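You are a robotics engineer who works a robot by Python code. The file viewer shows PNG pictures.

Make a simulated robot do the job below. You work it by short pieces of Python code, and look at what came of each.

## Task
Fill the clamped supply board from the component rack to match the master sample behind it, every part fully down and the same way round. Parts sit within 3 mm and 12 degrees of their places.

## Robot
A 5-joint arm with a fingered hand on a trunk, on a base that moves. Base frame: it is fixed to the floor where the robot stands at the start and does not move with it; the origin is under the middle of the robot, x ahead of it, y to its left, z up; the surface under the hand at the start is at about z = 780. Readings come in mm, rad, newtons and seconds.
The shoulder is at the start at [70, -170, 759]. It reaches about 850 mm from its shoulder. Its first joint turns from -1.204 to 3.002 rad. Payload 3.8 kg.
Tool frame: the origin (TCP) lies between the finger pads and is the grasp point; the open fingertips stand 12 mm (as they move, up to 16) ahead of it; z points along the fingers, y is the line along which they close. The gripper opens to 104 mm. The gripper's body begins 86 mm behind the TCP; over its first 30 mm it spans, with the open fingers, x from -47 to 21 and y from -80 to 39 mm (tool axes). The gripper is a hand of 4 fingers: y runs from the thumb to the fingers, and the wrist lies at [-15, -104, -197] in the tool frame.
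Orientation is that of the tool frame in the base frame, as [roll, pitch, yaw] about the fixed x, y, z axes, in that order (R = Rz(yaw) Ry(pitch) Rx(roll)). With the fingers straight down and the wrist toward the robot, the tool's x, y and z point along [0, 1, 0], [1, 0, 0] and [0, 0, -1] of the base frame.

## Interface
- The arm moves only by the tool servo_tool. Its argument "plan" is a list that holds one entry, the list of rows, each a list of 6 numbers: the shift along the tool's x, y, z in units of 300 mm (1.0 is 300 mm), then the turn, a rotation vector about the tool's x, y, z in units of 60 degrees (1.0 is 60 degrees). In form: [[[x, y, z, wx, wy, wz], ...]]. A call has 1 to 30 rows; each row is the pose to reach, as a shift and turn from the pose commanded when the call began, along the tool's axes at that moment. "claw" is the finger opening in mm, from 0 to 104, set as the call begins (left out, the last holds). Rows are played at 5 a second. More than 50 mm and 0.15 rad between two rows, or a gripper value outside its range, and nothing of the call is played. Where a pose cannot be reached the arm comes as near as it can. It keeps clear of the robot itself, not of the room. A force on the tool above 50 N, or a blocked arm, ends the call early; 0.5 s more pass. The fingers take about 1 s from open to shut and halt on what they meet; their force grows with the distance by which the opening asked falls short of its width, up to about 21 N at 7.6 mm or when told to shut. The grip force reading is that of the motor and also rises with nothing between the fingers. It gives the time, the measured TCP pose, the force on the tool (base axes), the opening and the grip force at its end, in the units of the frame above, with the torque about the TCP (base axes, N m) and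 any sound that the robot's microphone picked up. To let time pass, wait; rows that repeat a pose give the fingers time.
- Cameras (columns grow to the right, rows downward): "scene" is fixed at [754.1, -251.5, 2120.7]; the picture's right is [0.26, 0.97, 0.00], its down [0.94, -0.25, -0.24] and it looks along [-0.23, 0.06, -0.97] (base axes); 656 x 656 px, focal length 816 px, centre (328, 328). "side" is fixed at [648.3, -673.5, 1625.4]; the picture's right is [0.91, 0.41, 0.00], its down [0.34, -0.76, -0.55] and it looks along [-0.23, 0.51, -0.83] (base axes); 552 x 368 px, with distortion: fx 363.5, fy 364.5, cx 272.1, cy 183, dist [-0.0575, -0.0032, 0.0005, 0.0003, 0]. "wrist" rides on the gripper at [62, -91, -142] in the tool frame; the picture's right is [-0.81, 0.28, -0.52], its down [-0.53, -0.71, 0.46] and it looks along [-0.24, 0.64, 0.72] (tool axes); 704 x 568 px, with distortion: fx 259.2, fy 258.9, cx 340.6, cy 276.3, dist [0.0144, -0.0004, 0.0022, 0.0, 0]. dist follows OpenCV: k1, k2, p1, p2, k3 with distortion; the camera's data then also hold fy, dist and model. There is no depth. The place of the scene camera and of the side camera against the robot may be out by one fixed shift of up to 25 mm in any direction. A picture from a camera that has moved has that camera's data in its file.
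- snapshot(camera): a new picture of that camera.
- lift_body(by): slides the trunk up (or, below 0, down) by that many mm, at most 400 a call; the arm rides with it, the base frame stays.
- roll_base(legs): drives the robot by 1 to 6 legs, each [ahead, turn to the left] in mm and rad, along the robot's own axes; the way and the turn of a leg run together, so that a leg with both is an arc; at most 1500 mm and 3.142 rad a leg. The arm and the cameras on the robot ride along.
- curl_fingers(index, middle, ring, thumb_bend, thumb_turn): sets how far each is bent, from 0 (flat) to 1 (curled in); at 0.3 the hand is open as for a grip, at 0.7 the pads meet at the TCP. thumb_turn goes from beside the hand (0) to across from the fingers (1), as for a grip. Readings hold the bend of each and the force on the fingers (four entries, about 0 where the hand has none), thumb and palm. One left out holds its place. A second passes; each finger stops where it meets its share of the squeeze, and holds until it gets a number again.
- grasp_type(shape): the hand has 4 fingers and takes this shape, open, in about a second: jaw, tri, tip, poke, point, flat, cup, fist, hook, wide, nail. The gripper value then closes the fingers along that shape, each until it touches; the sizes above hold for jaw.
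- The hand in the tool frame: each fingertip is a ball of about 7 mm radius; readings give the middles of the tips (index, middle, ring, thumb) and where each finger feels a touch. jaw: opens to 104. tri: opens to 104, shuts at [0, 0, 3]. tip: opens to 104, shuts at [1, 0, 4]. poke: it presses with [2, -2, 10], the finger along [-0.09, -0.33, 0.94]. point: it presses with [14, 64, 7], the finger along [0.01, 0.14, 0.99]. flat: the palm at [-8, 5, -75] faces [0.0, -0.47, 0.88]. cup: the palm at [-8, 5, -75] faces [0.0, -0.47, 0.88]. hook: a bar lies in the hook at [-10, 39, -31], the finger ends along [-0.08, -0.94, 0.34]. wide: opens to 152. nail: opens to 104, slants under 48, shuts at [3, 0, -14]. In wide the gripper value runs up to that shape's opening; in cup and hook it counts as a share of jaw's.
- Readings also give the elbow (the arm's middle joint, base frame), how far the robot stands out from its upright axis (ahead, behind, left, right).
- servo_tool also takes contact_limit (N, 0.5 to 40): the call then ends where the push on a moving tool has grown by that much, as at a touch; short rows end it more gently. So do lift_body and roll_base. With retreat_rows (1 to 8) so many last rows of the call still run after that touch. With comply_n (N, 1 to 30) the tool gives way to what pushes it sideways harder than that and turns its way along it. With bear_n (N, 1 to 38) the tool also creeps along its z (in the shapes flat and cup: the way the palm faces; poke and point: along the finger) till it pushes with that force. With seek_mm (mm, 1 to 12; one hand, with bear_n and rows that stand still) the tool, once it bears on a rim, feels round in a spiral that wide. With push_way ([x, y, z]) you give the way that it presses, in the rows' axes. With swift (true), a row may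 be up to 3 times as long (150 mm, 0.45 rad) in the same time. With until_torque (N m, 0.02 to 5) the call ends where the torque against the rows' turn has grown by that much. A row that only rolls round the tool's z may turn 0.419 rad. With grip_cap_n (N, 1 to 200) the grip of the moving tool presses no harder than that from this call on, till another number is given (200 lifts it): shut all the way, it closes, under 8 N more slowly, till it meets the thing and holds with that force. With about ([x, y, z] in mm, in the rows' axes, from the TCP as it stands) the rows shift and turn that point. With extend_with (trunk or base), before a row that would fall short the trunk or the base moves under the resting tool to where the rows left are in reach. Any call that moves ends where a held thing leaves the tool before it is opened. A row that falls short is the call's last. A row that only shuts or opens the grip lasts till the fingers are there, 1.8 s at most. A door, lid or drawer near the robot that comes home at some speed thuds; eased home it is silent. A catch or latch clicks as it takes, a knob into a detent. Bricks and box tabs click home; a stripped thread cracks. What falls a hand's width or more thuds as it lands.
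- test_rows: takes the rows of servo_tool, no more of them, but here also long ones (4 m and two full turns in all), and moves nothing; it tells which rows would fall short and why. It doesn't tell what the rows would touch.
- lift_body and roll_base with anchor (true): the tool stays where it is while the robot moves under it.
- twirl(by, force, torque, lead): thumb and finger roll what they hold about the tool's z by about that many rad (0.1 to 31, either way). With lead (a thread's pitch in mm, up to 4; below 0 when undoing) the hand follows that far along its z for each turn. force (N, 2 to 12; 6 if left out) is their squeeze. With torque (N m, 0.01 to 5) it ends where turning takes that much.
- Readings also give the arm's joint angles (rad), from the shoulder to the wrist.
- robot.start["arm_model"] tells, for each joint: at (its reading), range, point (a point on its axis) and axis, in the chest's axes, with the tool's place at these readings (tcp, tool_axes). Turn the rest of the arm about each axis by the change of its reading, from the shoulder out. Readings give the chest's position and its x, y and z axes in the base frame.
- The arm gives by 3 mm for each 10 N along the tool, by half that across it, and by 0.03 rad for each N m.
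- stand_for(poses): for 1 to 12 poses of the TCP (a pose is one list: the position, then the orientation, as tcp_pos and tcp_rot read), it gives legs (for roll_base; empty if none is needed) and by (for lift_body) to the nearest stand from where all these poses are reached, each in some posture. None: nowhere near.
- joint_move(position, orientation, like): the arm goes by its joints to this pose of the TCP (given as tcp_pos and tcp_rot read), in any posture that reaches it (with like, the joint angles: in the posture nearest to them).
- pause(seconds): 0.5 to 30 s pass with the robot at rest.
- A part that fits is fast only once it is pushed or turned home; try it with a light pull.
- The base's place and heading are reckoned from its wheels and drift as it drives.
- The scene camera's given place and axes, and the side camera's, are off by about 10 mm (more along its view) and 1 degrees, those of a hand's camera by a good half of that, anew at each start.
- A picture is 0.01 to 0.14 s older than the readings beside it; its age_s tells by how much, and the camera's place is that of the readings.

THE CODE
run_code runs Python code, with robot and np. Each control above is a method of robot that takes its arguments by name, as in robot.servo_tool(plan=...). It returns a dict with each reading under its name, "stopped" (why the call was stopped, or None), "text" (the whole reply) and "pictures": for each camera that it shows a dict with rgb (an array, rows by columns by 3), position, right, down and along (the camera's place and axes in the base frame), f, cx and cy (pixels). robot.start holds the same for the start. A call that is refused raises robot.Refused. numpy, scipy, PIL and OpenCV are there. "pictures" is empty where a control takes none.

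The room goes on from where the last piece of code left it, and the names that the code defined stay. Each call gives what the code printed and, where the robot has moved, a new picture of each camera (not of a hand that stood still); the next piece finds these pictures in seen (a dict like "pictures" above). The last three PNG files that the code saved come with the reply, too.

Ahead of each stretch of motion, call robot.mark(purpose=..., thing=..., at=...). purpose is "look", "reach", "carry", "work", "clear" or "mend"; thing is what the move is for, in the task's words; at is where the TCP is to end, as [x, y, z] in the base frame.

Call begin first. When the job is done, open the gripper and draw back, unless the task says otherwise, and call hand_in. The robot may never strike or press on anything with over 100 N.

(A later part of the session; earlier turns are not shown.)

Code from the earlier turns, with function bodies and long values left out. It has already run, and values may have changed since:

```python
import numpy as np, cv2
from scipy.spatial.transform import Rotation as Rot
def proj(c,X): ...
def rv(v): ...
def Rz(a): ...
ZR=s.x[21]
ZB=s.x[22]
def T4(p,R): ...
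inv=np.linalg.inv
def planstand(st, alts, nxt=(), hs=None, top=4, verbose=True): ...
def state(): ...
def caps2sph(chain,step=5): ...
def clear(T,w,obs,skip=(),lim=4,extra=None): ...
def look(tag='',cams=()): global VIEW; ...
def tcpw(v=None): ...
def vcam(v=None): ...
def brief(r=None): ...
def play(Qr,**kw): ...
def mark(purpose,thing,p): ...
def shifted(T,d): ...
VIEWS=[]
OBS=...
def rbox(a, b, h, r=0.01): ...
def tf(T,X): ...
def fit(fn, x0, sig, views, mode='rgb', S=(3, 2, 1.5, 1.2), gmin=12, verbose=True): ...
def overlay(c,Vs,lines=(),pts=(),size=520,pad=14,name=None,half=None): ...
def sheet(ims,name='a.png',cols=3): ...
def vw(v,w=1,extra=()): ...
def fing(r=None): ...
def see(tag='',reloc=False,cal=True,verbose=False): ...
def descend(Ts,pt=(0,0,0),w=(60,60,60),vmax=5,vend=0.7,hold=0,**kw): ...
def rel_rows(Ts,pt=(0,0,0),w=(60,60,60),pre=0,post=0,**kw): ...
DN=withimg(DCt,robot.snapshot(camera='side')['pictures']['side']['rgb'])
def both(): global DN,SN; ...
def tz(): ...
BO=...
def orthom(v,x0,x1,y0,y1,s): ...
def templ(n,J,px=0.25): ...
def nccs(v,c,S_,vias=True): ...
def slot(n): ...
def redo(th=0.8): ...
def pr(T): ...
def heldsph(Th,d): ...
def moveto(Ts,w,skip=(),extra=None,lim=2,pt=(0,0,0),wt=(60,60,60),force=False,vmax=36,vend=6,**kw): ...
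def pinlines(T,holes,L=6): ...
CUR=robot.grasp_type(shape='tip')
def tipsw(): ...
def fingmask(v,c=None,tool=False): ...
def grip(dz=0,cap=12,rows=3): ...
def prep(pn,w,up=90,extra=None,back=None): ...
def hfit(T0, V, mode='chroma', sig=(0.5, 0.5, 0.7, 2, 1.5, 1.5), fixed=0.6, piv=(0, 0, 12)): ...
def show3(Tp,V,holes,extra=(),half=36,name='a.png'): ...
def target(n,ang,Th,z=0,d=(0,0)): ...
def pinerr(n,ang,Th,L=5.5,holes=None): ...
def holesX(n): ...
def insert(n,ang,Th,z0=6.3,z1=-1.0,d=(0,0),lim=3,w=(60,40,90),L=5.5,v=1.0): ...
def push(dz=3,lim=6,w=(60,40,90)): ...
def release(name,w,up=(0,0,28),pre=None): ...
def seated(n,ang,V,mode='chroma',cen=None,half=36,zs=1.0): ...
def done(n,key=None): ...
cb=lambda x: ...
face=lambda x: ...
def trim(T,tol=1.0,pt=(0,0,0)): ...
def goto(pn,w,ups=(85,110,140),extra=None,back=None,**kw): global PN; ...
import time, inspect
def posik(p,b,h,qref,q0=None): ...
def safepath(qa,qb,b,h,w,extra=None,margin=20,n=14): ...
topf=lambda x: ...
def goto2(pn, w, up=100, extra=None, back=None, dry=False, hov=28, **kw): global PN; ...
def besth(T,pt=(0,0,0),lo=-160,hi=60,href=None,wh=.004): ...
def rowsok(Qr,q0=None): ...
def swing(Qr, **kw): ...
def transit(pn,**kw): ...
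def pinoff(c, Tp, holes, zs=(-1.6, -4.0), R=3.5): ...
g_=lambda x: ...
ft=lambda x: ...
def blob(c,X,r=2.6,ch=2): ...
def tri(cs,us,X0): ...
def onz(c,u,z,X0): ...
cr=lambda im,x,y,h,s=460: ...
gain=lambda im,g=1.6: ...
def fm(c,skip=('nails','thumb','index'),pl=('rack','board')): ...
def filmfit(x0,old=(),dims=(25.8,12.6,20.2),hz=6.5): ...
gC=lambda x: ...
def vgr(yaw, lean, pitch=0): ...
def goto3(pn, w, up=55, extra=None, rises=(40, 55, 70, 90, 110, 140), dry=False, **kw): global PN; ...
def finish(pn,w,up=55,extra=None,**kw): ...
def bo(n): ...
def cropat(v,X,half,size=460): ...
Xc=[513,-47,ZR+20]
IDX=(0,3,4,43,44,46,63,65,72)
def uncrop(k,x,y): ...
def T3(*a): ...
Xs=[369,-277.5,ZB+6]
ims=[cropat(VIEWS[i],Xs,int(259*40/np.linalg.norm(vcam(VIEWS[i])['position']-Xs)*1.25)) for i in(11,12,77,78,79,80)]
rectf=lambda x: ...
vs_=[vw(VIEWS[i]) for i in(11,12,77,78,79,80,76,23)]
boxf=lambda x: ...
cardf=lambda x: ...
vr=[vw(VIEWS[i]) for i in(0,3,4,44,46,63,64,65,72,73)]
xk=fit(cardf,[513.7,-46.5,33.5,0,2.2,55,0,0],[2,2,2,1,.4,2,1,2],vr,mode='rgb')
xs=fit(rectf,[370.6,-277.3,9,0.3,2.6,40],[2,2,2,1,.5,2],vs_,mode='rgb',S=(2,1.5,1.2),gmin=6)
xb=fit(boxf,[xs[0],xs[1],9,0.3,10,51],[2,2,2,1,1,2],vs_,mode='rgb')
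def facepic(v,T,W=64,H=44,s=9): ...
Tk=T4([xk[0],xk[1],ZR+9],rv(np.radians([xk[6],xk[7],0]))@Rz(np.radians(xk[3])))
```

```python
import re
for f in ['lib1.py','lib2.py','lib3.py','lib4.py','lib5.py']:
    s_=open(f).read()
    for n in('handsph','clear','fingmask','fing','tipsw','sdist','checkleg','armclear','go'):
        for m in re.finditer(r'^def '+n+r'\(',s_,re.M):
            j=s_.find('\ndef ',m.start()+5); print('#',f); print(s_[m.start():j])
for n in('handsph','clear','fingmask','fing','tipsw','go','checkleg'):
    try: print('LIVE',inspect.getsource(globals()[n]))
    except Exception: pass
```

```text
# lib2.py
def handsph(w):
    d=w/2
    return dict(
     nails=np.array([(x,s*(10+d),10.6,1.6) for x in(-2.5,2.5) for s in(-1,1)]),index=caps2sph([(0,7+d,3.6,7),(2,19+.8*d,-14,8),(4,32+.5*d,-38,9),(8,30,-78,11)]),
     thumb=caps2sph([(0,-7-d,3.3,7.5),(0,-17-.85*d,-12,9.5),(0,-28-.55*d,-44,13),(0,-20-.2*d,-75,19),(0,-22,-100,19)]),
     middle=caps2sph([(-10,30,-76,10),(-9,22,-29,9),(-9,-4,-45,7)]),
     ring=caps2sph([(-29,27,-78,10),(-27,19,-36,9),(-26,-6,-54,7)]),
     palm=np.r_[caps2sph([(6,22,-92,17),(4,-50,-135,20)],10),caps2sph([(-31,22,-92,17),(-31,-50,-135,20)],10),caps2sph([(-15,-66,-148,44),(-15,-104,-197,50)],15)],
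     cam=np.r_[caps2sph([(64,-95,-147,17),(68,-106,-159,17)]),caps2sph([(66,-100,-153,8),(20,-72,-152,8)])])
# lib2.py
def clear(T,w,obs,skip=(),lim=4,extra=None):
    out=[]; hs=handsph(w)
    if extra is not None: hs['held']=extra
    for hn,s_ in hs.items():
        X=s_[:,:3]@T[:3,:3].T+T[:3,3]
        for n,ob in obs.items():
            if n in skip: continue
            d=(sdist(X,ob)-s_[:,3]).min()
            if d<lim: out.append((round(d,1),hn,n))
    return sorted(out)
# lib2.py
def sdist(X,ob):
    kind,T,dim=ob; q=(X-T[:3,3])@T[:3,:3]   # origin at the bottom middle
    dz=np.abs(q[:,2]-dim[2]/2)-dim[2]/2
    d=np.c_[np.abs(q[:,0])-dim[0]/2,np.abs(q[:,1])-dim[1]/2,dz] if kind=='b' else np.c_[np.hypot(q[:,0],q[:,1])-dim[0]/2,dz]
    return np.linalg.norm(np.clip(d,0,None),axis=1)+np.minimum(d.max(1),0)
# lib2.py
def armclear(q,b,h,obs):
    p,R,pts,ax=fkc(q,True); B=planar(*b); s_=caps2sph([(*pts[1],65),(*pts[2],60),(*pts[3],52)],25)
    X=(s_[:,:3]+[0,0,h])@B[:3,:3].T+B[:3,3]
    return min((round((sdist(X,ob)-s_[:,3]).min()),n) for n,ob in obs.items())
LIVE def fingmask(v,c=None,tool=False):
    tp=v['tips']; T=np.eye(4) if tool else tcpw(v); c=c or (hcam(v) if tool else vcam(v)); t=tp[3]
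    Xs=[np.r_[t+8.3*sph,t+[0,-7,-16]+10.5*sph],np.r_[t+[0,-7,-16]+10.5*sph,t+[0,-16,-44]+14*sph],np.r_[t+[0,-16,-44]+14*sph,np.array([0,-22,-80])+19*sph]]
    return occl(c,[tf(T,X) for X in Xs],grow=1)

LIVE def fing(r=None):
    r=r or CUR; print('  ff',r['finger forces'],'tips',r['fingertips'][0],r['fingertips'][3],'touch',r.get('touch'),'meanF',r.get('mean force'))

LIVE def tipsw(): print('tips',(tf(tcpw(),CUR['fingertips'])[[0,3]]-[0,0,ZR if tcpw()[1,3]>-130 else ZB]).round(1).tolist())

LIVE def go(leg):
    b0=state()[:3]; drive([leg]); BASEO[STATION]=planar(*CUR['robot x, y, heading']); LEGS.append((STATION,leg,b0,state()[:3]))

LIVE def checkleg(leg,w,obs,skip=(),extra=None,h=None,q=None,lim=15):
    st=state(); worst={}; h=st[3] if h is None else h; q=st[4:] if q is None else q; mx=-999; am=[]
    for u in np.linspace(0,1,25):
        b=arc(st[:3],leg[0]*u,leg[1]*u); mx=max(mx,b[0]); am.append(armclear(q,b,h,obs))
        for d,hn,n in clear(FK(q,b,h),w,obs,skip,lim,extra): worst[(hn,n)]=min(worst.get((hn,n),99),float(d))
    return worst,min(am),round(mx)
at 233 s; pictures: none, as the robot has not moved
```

```python
src='''
def handsph(w,shape=None):
    d=w/2; shape=shape or CUR.get('shape')
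    H=dict(
     nails=np.array([(x,s*(10+d),10.6,1.6) for x in(-2.5,2.5) for s in(-1,1)]),index=caps2sph([(0,7+d,3.6,7),(2,19+.8*d,-14,8),(4,32+.5*d,-38,9),(8,30,-78,11)]),
     thumb=caps2sph([(0,-7-d,3.3,7.5),(0,-17-.85*d,-12,9.5),(0,-28-.55*d,-44,13),(0,-20-.2*d,-75,19),(0,-22,-100,19)]),
     middle=caps2sph([(-10,30,-76,10),(-9,22,-29,9),(-9,-4,-45,7)]),
     ring=caps2sph([(-29,27,-78,10),(-27,19,-36,9),(-26,-6,-54,7)]),
     palm=np.r_[caps2sph([(6,22,-92,17),(4,-50,-135,20)],10),caps2sph([(-31,22,-92,17),(-31,-50,-135,20)],10),caps2sph([(-15,-66,-148,44),(-15,-104,-197,50)],15)],
     cam=np.r_[caps2sph([(64,-95,-147,17),(68,-106,-159,17)]),caps2sph([(66,-100,-153,8),(20,-72,-152,8)])])
    if (SHAPE or shape)=='tri':
        H['index']=caps2sph([(6,7+d,3.6,7),(6.5,19+.8*d,-14,8),(7,32+.5*d,-38,9),(8,30,-78,11)]); H['middle']=caps2sph([(-11,7+d,3.6,7),(-11,19+.8*d,-14,8),(-10.5,32+.5*d,-38,9),(-10,30,-76,11)])
        H['nails']=np.array([(x+x0,s*(10+d),10.6,1.6) for x in(-2.5,2.5) for x0,s in((0,-1),(6,1),(-11,1))])
    return H
SHAPE=None
def grasp(p,R,zt=3.6): return T4(np.array(p,float)-zt*R[:,2],R)
def setshape(s):
    global CUR
    CUR=robot.grasp_type(shape=s); brief(); print(CUR['fingertips'])
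'''
exec(src); open('lib7.py','a').write(src); SHAPE='tri'
Tsock=T4([370.45,-277.36,ZB+9],Rz(np.radians(.2))); OBS['socket']=('b',T4([370.3,-277.35,ZB],np.eye(3)),np.array([10,52,9.])); BO['card']=('b',T4([368.5,-277.35,ZB],np.eye(3)),np.array([14,56,43.]))
GK=[grasp([-1.5,4,21],vgr(0,l,p)) for l in(-20,-10,0,10,20) for p in(0,)]
for G in GK: print(clear(Tk@G,20,OBS,skip=('card',),lim=12),clear(Tsock@G,20,OBS,lim=12))
best=[]
for k,G in enumerate(GK):
    pl=planstand(state(),[pr(Tk@G)],[[pr(Tsock@G)]],top=1); best.append(pl[0])
```

```text
[(np.float64(2.2), 'nails', 'elA'), (np.float64(4.4), 'middle', 'elA'), (np.float64(10.3), 'nails', 'whL')] []
[(np.float64(3.3), 'nails', 'elA'), (np.float64(5.9), 'middle', 'elA'), (np.float64(10.4), 'nails', 'whL')] []
[(np.float64(5.2), 'nails', 'elA'), (np.float64(7.6), 'middle', 'elA'), (np.float64(10.6), 'nails', 'whL')] []
[(np.float64(7.2), 'nails', 'elA'), (np.float64(9.4), 'middle', 'elA'), (np.float64(10.4), 'nails', 'whL')] []
[(np.float64(8.7), 'nails', 'elA'), (np.float64(10.3), 'nails', 'whL'), (np.float64(11.3), 'middle', 'elA')] []
c=1.88 alt0 leg 52,2.5 base -152,-347,64 h 1387 q [ 0.26  0.49  1.11 -0.79  1.24] k 1.4 kz 0.7 e 0.00 detour 0
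c=2.65 alt0 leg 44,10.1 base -158,-353,72 h 1387 q [ 0.23  0.59  1.09 -0.94  1.27] k 1.6 kz 0.9 e 0.00 detour 29
c=3.27 alt0 leg 44,15.9 base -160,-352,77 h 1387 q [ 0.22  0.66  1.04 -1.07  1.26] k 1.8 kz 1.1 e 0.00 detour 97
c=4.01 alt0 leg 122,9.9 base -127,-282,71 h 1307 q [ 0.12  0.7   1.52 -1.54  1.13] k 2.1 kz 1.0 e 0.00 detour 40
c=5.00 alt0 leg 106,22.0 base -144,-293,83 h 1387 q [ 0.08  0.75  1.1  -1.35  1.21] k 2.2 kz 1.5 e 0.00 detour 273
at 233 s; pictures: none, as the robot has not moved
```

```python
Gk=grasp([-1.5,4,21.5],vgr(0,0)); TGr=Tk@Gk
print(clear(tcpw(),104,OBS,lim=10)); pl=planstand(state(),[pr(TGr)],[[pr(Tsock@Gk)]],top=3)
ok=prep(pl[0],104,up=55,back=[0,0,0]); assert ok
mark('reach','daughter card',TGr[:3,3]); setshape('tri')
goto(pl[0],20,ups=(55,),back=[0,0,0],claw=19); print(CUR['fingertips'])
moveto([shifted(TGr,[0,0,27])],20,pt=(0,0,3.6),skip=('card',),vend=3); see('card hover')
VK=rbox(2.1,56,33.7,.1); overlay(vcam(),[tf(Tk,VK)],name='a.png',size=460);
```

```text
[]
c=3.19 alt0 leg 41,16.1 base -162,-355,78 h 1387 q [ 0.23  0.66  1.03 -1.07  1.26] k 1.8 kz 1.2 e 0.00 detour 102
c=3.39 alt0 leg 78,10.0 base -145,-322,71 h 1347 q [ 0.18  0.64  1.32 -1.26  1.2 ] k 1.8 kz 1.0 e 0.00 detour 29
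c=3.40 alt0 leg 98,6.0 base -134,-306,67 h 1307 q [ 0.19  0.63  1.49 -1.4   1.14] k 1.9 kz 0.9 e 0.00 detour 4
rows 11 dh 0 arm path ({}, (123, 'fuseB')) min sv 0.33 drive ({}, (196, 'capD'), -162) end [512. -43. 916.] []
t=233.5 stop=None tcp [ 450.3 -261.4  853.6] F [0.3, -0.7, -0.2] w 95.5 g 0.0 h 1387.1 q [-0.33  0.73  1.21  0.08  1.97] []
[[7.6, 57.1, 2.8], [-9.5, 52.7, 5.0], [-25.2, -6.7, -55.8], [0.0, -59.4, 2.1]]
rows 11 dh 0 arm path ({}, (122, 'fuseB')) min sv 0.33 drive ({}, (196, 'capD'), -162) end [512. -43. 916.] []
t=236.3 stop=None tcp [ 558.5 -285.   915.4] F [0.3, 0.5, -0.5] w 18.1 g 0.1 h 1387.1 q [ 0.18  0.72  1.25 -1.27  1.27] []
t=238.0 stop=None tcp [516.4 -53.  916.1] F [0.4, 0.8, -1.1] w 18.1 g 0.2 h 1386.9 q [ 0.18  0.72  1.25 -1.27  1.28] []
base [-161.3 -354.2] 76.75
relocate score 15.6/29 shift [ 0.5  -6.25] deg -0.5
view 81 39 holes; tcp [514.85 -46.7  915.27]
stand [-161. -354.] 77.2 planned [-162. -355.] 77.5
residual [0.  0.1 0. ]
[[7.5, 17.2, 4.5], [-8.2, 18.0, 4.2], [-25.3, -7.4, -54.3], [-0.3, -16.7, 3.2]]
ori err [-0.7 -1.3 -0.5] near {}
t=239.5 stop=None tcp [512.5 -43.9 887.2] F [0.6, -0.3, 0.2] w 18.1 g 0.0 h 1388.1 q [ 0.21  0.69  1.14 -1.17  1.26] []
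view 82 38 holes; tcp [512.9  -43.64 887.7 ]
at 239 s; pictures: scene, wrist, side, a.png
```

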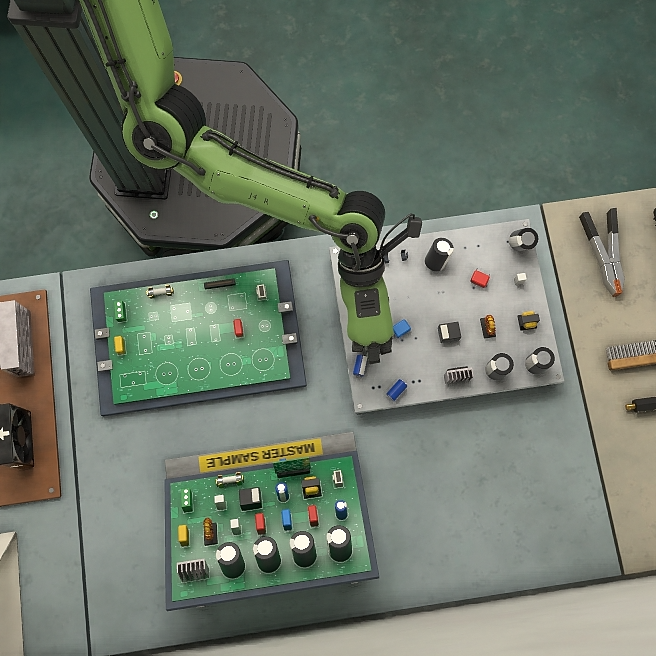

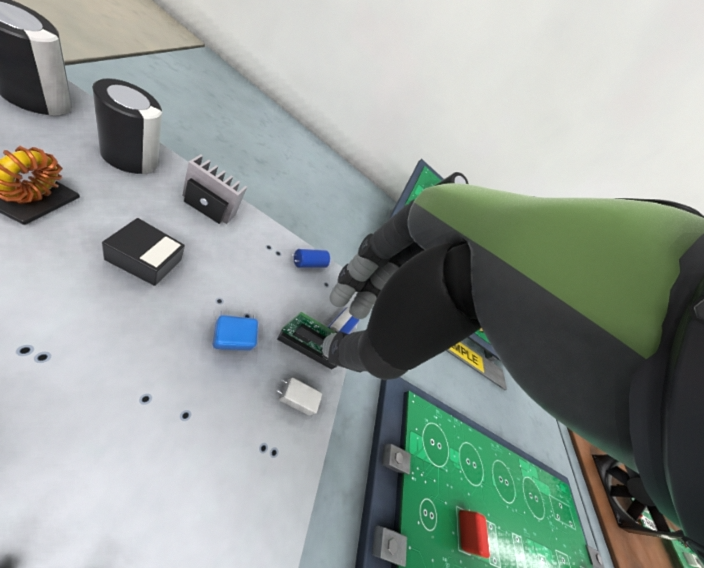

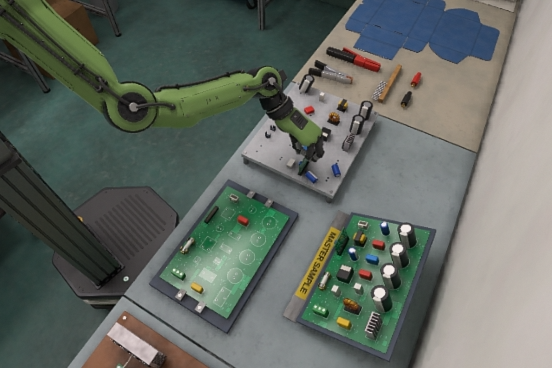

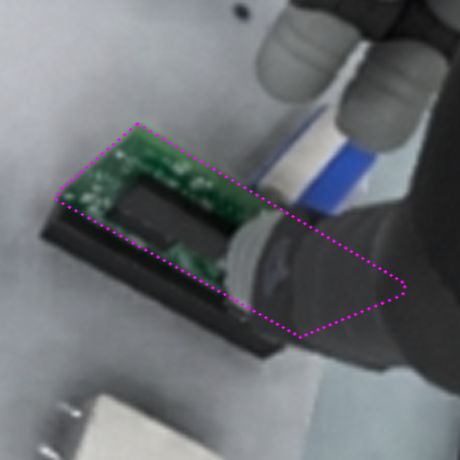

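```python
s_=open('lib7.py').read(); i=s_.rindex('def handsph'); j=s_.find('\nSHAPE=None',i); src=s_[i:j].replace("(6,7+d,3.6,7),(6.5,19+.8*d,-14,8),(7,32","(7.5,7+d,4,7),(7.5,19+.8*d,-14,8),(7.5,32").replace("(-11,7+d,3.6,7),(-11,19+.8*d,-14,8),(-10.5,32","(-8.5,7+d,4,7),(-9,19+.8*d,-14,8),(-9.5,32").replace("(6,1),(-11,1)","(7.5,1),(-8.5,1)")
exec(src); open('lib7.py','a').write('\n'+src+'\n'); SHAPE=None
descend([shifted(TGr,[0,0,18]),TGr],pt=(0,0,3.6),vmax=7,vend=1.5,contact_limit=3)
see('card pregrasp'); E=inv(Tk)@tcpw(); print(E.round(2)[:3],Gk[:3,3].round(2)); assert not CUR['stopped'] and np.abs(E[:3,3]-Gk[:3,3]).max()<2
grip(0,cap=16); see('card gripped'); print(CUR['fingertips']); print(tf(inv(Tk)@tcpw(),CUR['fingertips']).round(1))
overlay(vcam(),[tf(Tk,VK)],name='a.png',size=600);
```

```text
goal err [ 0. -0.  0.] deg [0.1 0.3 0.1] q [ 0.24  0.66  1.03 -1.07  1.24]
t=241.4 stop=None tcp [511.3 -43.5 860.6] F [0.3, 0.4, -0.1] w 18.1 g 0.0 h 1388.1 q [ 0.23  0.66  1.03 -1.07  1.24] []
  ff [0.1, 0.0, 0.1, 0.1, 0.0, 0.0] tips [7.5, 17.2, 4.5] [-0.3, -16.7, 3.2] touch None meanF None
view 83 34 holes; tcp [512.28 -43.19 860.77]
[[-0.    1.   -0.   -1.47]
 [ 1.    0.    0.    3.62]
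 [ 0.   -0.   -1.   25.29]] [-1.5  4.  25.1]
t=243.0 stop=None tcp [511.4 -43.4 861.1] F [0.6, -0.4, 0.7] w 0.0 g 16.1 h 1388.1 q [ 0.23  0.66  1.04 -1.07  1.25] []
  ff [10.8, 6.7, 0.0, 0.1, 16.1, 0.0] tips [10.0, 6.2, 4.6] [-0.1, -8.8, 3.4] touch [[10.2, 2.1, 4.8], [-9.5, 1.6, 3.7], None, [0.2, -3.5, 2.9]] meanF [0.32, 0.09, 0.41]
view 84 36 holes; tcp [512.54 -42.97 861.15]
[[10.0, 6.2, 4.6], [-8.4, 7.7, 4.4], [-24.3, -6.8, -60.7], [-0.1, -8.8, 3.4]]
[[  5.   13.9  21.1]
 [  6.5  -4.5  21.2]
 [ -7.8 -20.6  86.3]
 [-10.    3.7  22.3]]
at 243 s; pictures: scene, wrist, side, a.png
```

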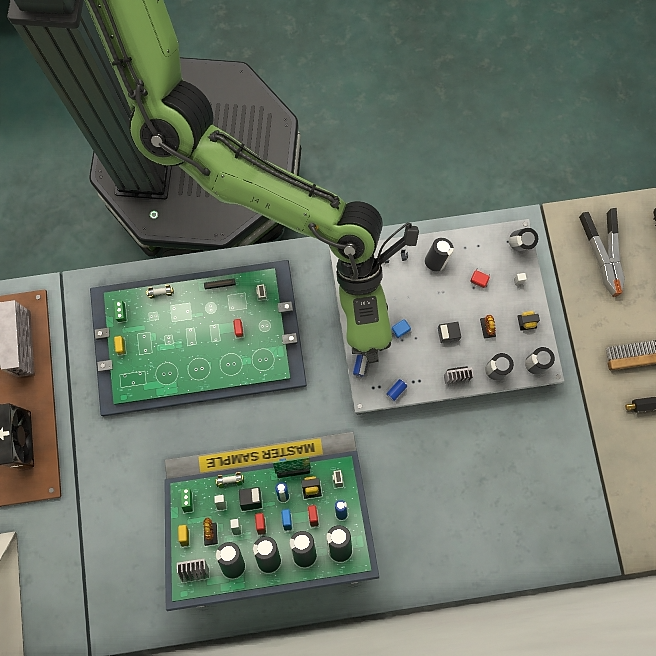

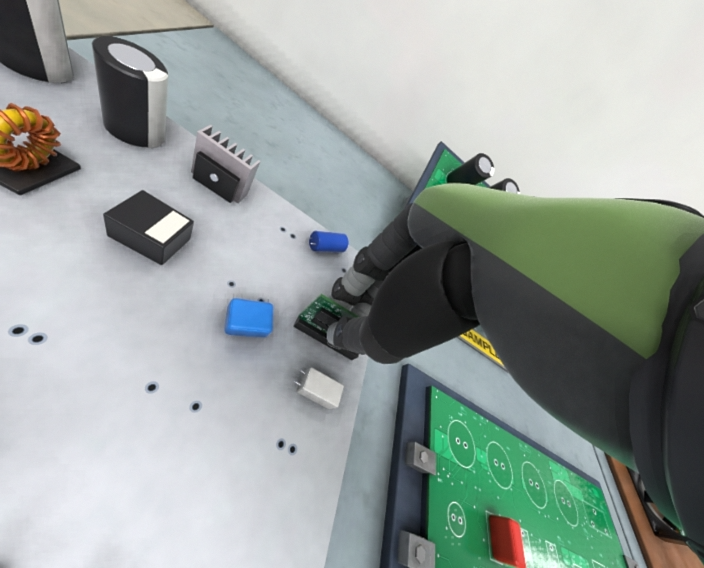

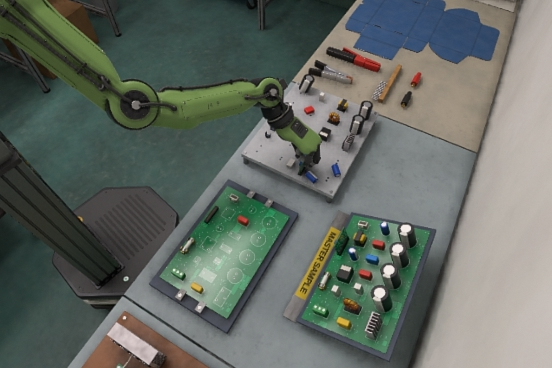

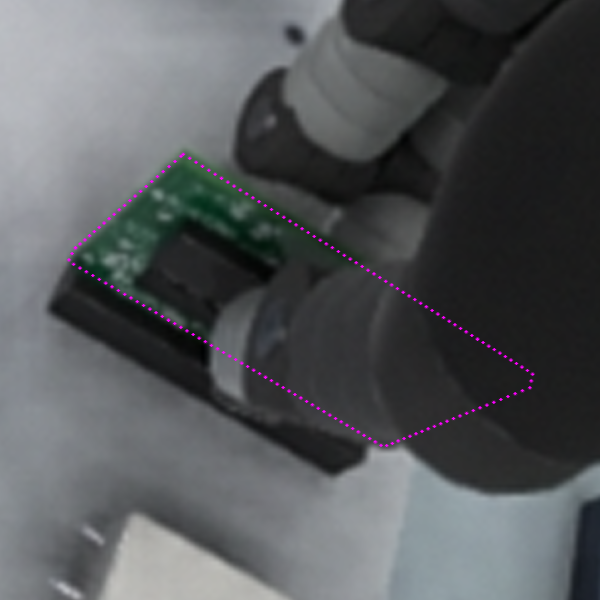

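```python
TH_=inv(tcpw())@Tk; mark('carry','daughter card',(Tsock@inv(TH_))[:3,3]); OBS.pop('card'); OBS['rsock']=('b',T4([514.8,-46.8,ZR],np.eye(3)),np.array([10,52,9.]))
T0=tcpw(); play(rel_rows([shifted(T0,[0,0,10]),shifted(T0,[0,0,36])],pt=(0,0,34),vmax=5,acc=2),contact_limit=12); fing(); see('card lifted'); both()
Tp=tcpw()@TH_; VTAB=rbox(2,40,7,.1)-[0,0,7]
sheet([overlay(vcam(),[tf(Tp,VK),tf(Tp,VTAB)],half=48,size=600),overlay(DN,[tf(Tp,VK),tf(Tp,VTAB)],half=18,size=600)])
```

```text
t=246.0 stop=None tcp [510.6 -43.  895. ] F [0.1, -0.3, 0.4] w 0.0 g 16.1 h 1388.1 q [ 0.19  0.7   1.19 -1.2   1.27] []
  ff [9.8, 6.5, 0.1, 0.0, 16.4, 0.0] tips [6.7, 6.2, 5.2] [-0.1, -8.8, 3.4] touch [[7.3, 2.2, 4.7], [-8.2, 2.1, 3.0], None, [0.0, -3.6, 2.9]] meanF None
view 85 40 holes; tcp [511.12 -42.95 895.55]
at 246 s; pictures: scene, wrist, side, a.png
```

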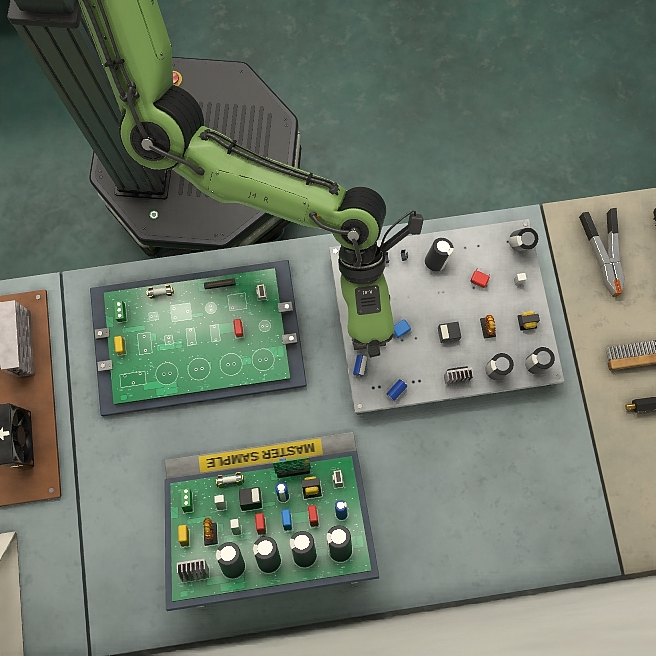

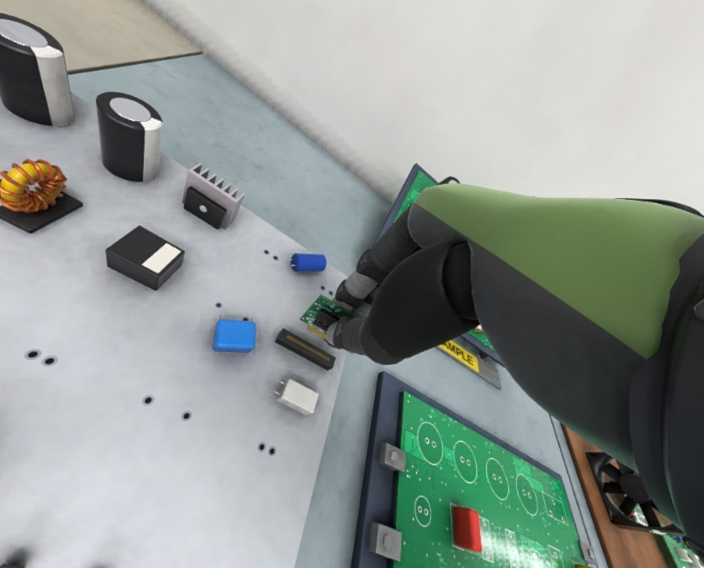

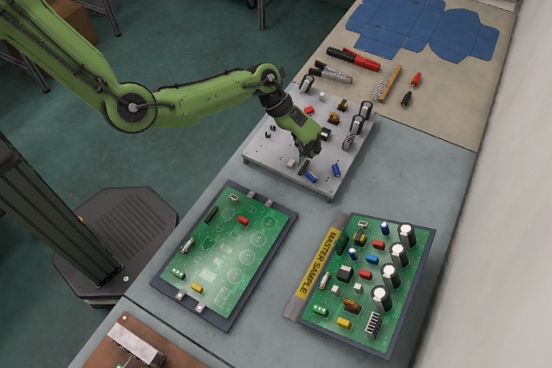

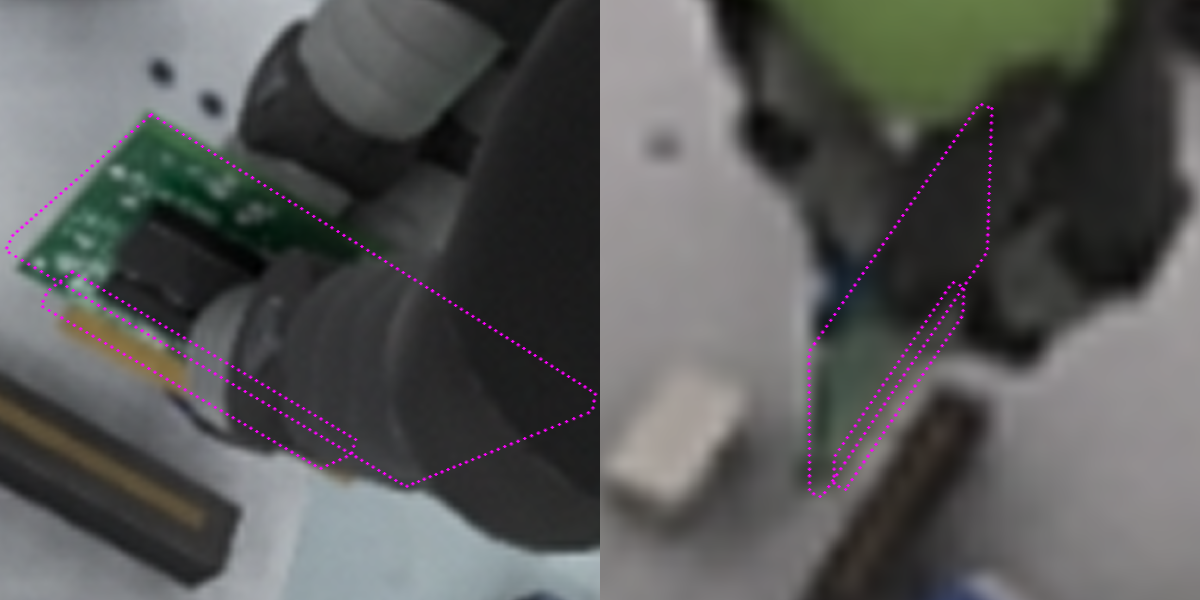

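```python
chipf=lambda x:[tf(Tk@T4([-1.05-x[4]/2,x[0],x[1]],np.eye(3)),rbox(x[4],x[2],x[3],.1))]
xch=fit(chipf,[10.5,15,22,10,3],[2,2,2,2,1],[vw(VIEWS[i]) for i in(4,3,72,46,82,83)],mode='rgb',gmin=8)
w8=np.mean([robot.snapshot(camera='wrist')['pictures']['wrist']['rgb'] for _ in range(4)],0).astype(np.uint8)
sheet([gain(cr(w8,328,322,36,700),1.5),overlay(vcam(VIEWS[83]),chipf(xch)+[tf(Tk,VK)],half=40,size=700)])
```

```text
fit [11.11 16.12 21.74  9.22  3.8 ] +- [0.08 0.18 0.13 0.18 0.12] n 253 med 0.21
at 246 s; pictures: a.png
```

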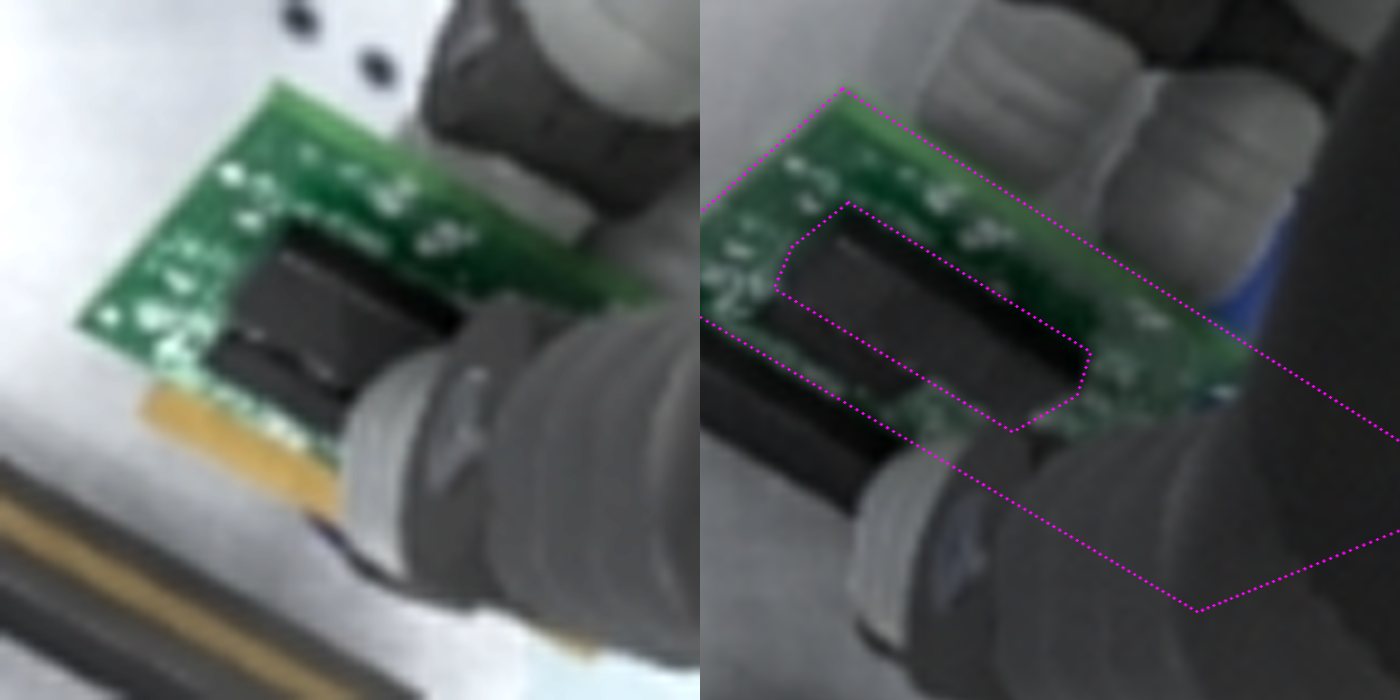

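```python
VCH=tf(T4([-1.05-1.8,11.1,16],np.eye(3)),rbox(3.6,21.8,9.3,.1))
Pv=T4([0,4,22],np.eye(3))
def cardfit(T0,x0=None,tab=None,views=None):
    g=lambda x:T0@Pv@T4(x[:3],rv(np.radians(x[3:6])))@inv(Pv); Tw=tcpw()
    sh=lambda x:[VK,VCH,rbox(2.0,x[6],x[7],.1)-[0,0,x[7]]]
    t=VIEW['tips'][3]; m=np.zeros((568,704),np.uint8); cv2.fillPoly(m,[np.array([(325,335),(330,322),(342,316),(358,316),(375,300),(420,300),(420,380),(358,355),(349,349),(335,348),(324,344)])],1)
    x=fit(lambda x:[tf(Tw@g(x),v) for v in sh(x)],np.r_[np.zeros(6) if x0 is None else x0,tab or (39,7)],[.7,2,2,4,6,2]+([2,2] if tab is None else [0,0]),[(vcam(),m,1)]+(views or []),mode='rgb',S=(3,2,1.5,1.2),gmin=10)
    overlay(vcam(),[tf(Tw@g(x),v) for v in sh(x)],half=44,size=700,name='a.png'); return g(x),x
TH1,xq=cardfit(TH_,x0=[.5,0,0,0,4,0]); print(inv(TH1).round(3)[:3]); print(tf(inv(TH1),[t for t in CUR['touch'] if t]).round(2))
```

```text
fit [ 0.55 -0.92  0.27 -3.93  3.28  0.05 39.99  6.86] +- [0.62 0.24 0.95 0.31 0.38 0.3  0.42 0.32] n 82 med 0.05
[[-0.003  0.999  0.054 -1.94 ]
 [ 0.997 -0.001  0.071  4.534]
 [ 0.071  0.055 -0.996 25.329]]
[[ 0.49 12.15 21.29]
 [ 0.35 -3.43 21.87]
 [-5.38  4.74 22.24]]
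at 246 s; pictures: a.png
```

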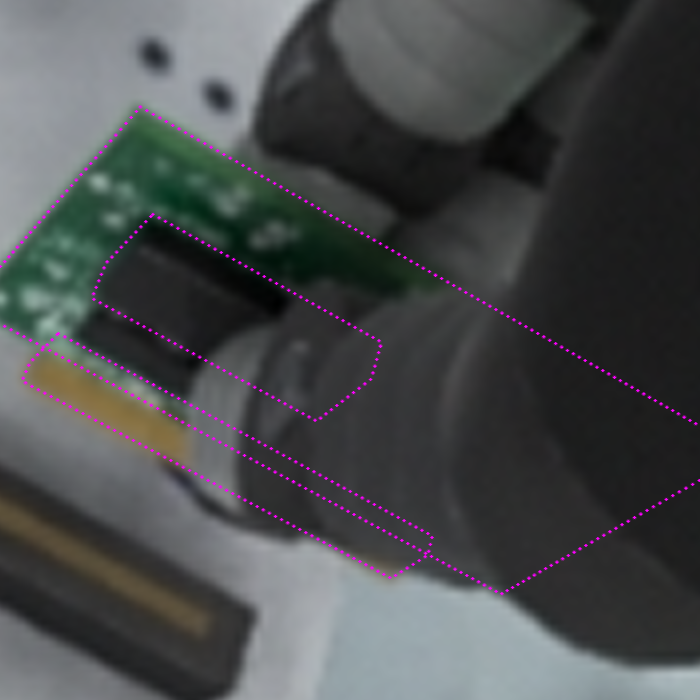

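```python
def cardfit(T0,fixx=True):
    tc=tf(inv(T0),[t for t in CUR['touch'] if t]); x0=np.zeros(8); x0[6:]=(40,6.9)
    if fixx: x0[0]=((tc[0,0]+tc[1,0])/2+tc[2,0])/2+1.8
    g=lambda x:T0@Pv@T4(x[:3],rv(np.radians(x[3:6])))@inv(Pv); Tw=tcpw()
    sh=lambda x:[VK,VCH,rbox(2.0,x[6],x[7],.1)-[0,0,x[7]]]
    m=np.zeros((568,704),np.uint8); cv2.fillPoly(m,[np.array([(325,335),(330,322),(342,316),(358,316),(375,300),(420,300),(420,380),(358,355),(349,349),(335,348),(324,344)])],1)
    x=fit(lambda x:[tf(Tw@g(x),v) for v in sh(x)],x0,[0,2,2,4,4,2,0,0],[(vcam(),m,1)],mode='rgb',S=(2,1.5,1.2),gmin=10)
    overlay(vcam(),[tf(Tw@g(x),v) for v in sh(x)]+[tf(Tsock,rbox(2.5,41,.01,0))],half=52,size=700,name='a.png'); return g(x)
TH_=cardfit(TH1); print(inv(TH_).round(3)[:3])
HS_=np.c_[tf(TH_,[[0,y,z] for y in np.linspace(-23,23,6) for z in(-2,10,20,29)]),np.full(24,5.)]
TP=Tsock@inv(TH_)
CH=[(np.array([513,148,ZR+24]),vgr(y,l)) for y in(0,90) for l in(-20,0,20)]
pl=planstand(state(),[pr(TP)],[CH],top=5)
```

```text
fit [-0.68  0.17  0.93 -0.02 -0.31 -0.03 40.    6.9 ] +- [0.   0.06 0.09 0.23 0.13 0.23 0.   0.  ] n 79 med 0.06
[[-0.003  0.999  0.049 -1.248]
 [ 0.997 -0.     0.072  4.362]
 [ 0.072  0.049 -0.996 24.405]]
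c=3.93 alt0 leg -162,-0.6 base -198,-513,77 h 1348 q [-0.26  0.72  1.69 -1.28  1.6 ] k 1.9 kz 1.3 e 0.00 detour 21
c=4.17 alt0 leg -219,-1.7 base -213,-568,76 h 1308 q [-0.04  0.67  1.64 -1.39  1.44] k 1.9 kz 1.1 e 0.00 detour 66
c=4.33 alt0 leg -198,8.5 base -190,-551,86 h 1388 q [-0.31  0.74  1.53 -1.18  1.76] k 1.8 kz 1.3 e 0.00 detour 2
c=4.54 alt0 leg -94,-11.4 base -191,-444,66 h 1308 q [-0.26  0.71  1.9  -1.37  1.45] k 2.0 kz 1.2 e 0.00 detour 122
c=4.65 alt0 leg -275,-0.2 base -222,-623,77 h 1268 q [ 0.13  0.66  1.58 -1.49  1.35] k 2.0 kz 0.9 e 0.00 detour 94
at 246 s; pictures: a.png
```

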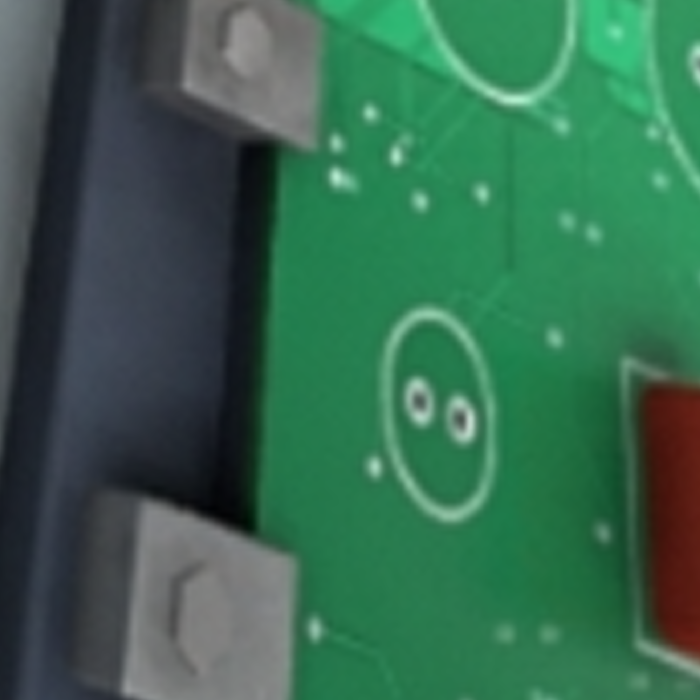

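```python
mark('carry','daughter card',TP[:3,3])
goto(pl[2],2,ups=(50,65,80),extra=HS_,back=[0,0,0])
PP=tf(TH_,[0,0,-6.9])[0]; tk=lambda z,d=(0,0):shifted(Tsock,[d[0],d[1],z])@inv(TH_)
moveto([tk(30),tk(11)],2,extra=HS_,pt=PP,vend=3,vmax=24,skip=('socket',))
see('card over'); fing(); TH1=cardfit(TH_)
def taberr(Th):
    E=inv(Tsock)@tcpw()@Th; print('tab corners vs slot',(tf(E,[[0,20,-6.9],[0,-20,-6.9]])-[[0,20,0],[0,-20,0]]).round(2).tolist(),'rot',np.degrees(Rot.from_matrix(E[:3,:3]).as_rotvec()).round(1))
taberr(TH1)
```

```text
rows 7 dh 0 arm path ({}, (197, 'rack')) min sv 0.36 drive ({}, (205, 'rack'), -161) end [ 369. -273.  884.] []
t=247.9 stop=None tcp [ 433.9 -164.   883.8] F [-0.4, 0.2, -0.5] w 0.0 g 15.8 h 1388.1 q [-0.38  0.83  1.71 -1.33  1.84] []
t=249.8 stop=None tcp [ 373.4 -273.   884.3] F [-0.9, -0.2, 0.7] w 0.0 g 16.2 h 1387.5 q [-0.38  0.83  1.71 -1.33  1.84] []
base [-189.5 -547.5] 85.44
relocate score 10.7/20 shift [ 3.  -2.5] deg -0.25
view 86 40 holes; tcp [ 370.47 -271.99  884.46]
stand [-191. -549.] 85.8 planned [-190. -551.] 85.8
residual [ 0.  -0.1 -0. ]
ori err [ 0.  -0.8 -0. ] near {}
t=251.3 stop=None tcp [ 368.2 -271.5  843. ] F [-0.8, -0.3, -0.3] w 0.0 g 16.4 h 1387.2 q [-0.33  0.76  1.58 -1.22  1.78] []
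view 87 34 holes; tcp [ 368.38 -271.68  843.98]
  ff [9.4, 7.3, 0.1, 0.1, 16.7, 0.1] tips [10.0, 5.3, 4.7] [-0.1, -8.8, 3.4] touch [[8.7, 0.6, 5.7], [-8.0, 3.1, 3.6], None, [0.6, -3.4, 2.7]] meanF None
fit [-0.04  0.21 -1.11  4.01  2.48  3.13 40.    6.9 ] +- [0.   0.08 0.12 0.38 0.21 0.43 0.   0.  ] n 78 med 0.15
tab corners vs slot [[-2.6, 3.58, 3.35], [-0.46, 3.74, 0.39]] rot [4.2 1.7 3.1]
at 251 s; pictures: scene, wrist, side, a.png
```

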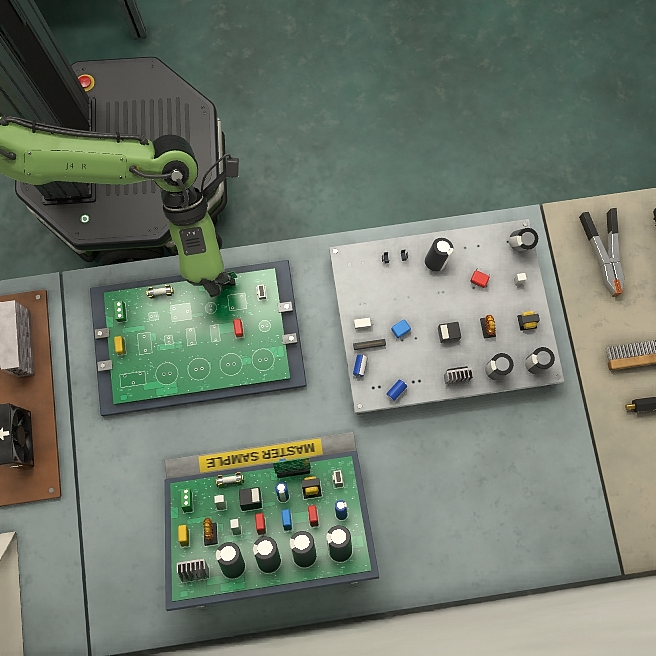

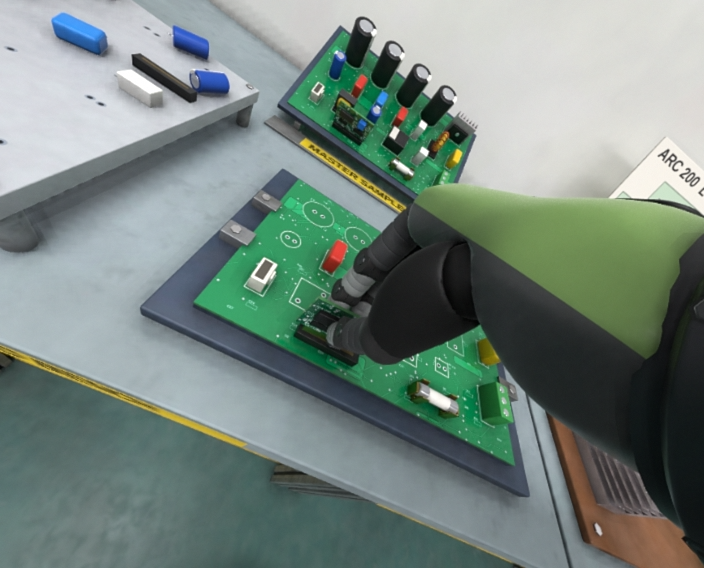

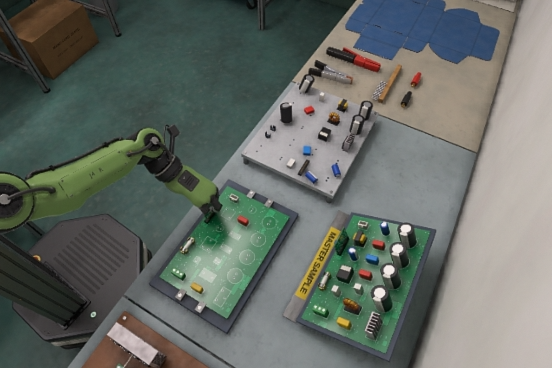

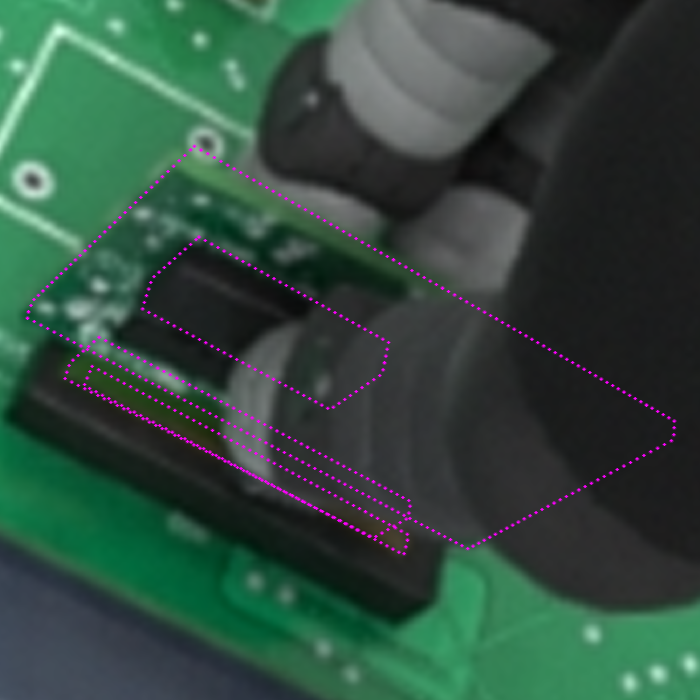

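```python
w9=np.mean([robot.snapshot(camera='wrist')['pictures']['wrist']['rgb'] for _ in range(6)],0).astype(np.uint8)
print(CUR['fingertips'],CUR['bend'])
sheet([gain(cr(w8,328,322,36,700),1.5),gain(cr(w9,328,322,36,700),2.2)],'a.png'); sheet([gain(cr(VIEWS[86]['c']['rgb'],328,322,36,700),2.0),gain(cr(VIEWS[84]['c']['rgb'],328,322,36,700),1.5)],'b.png')
```

```text
[[10.0, 5.3, 4.7], [-7.0, 7.0, 4.5], [-24.9, -5.0, -66.0], [-0.1, -8.8, 3.4]] [0.68, 0.7, 1.0, 0.7, 1.0]
at 251 s; pictures: a.png, b.png
```

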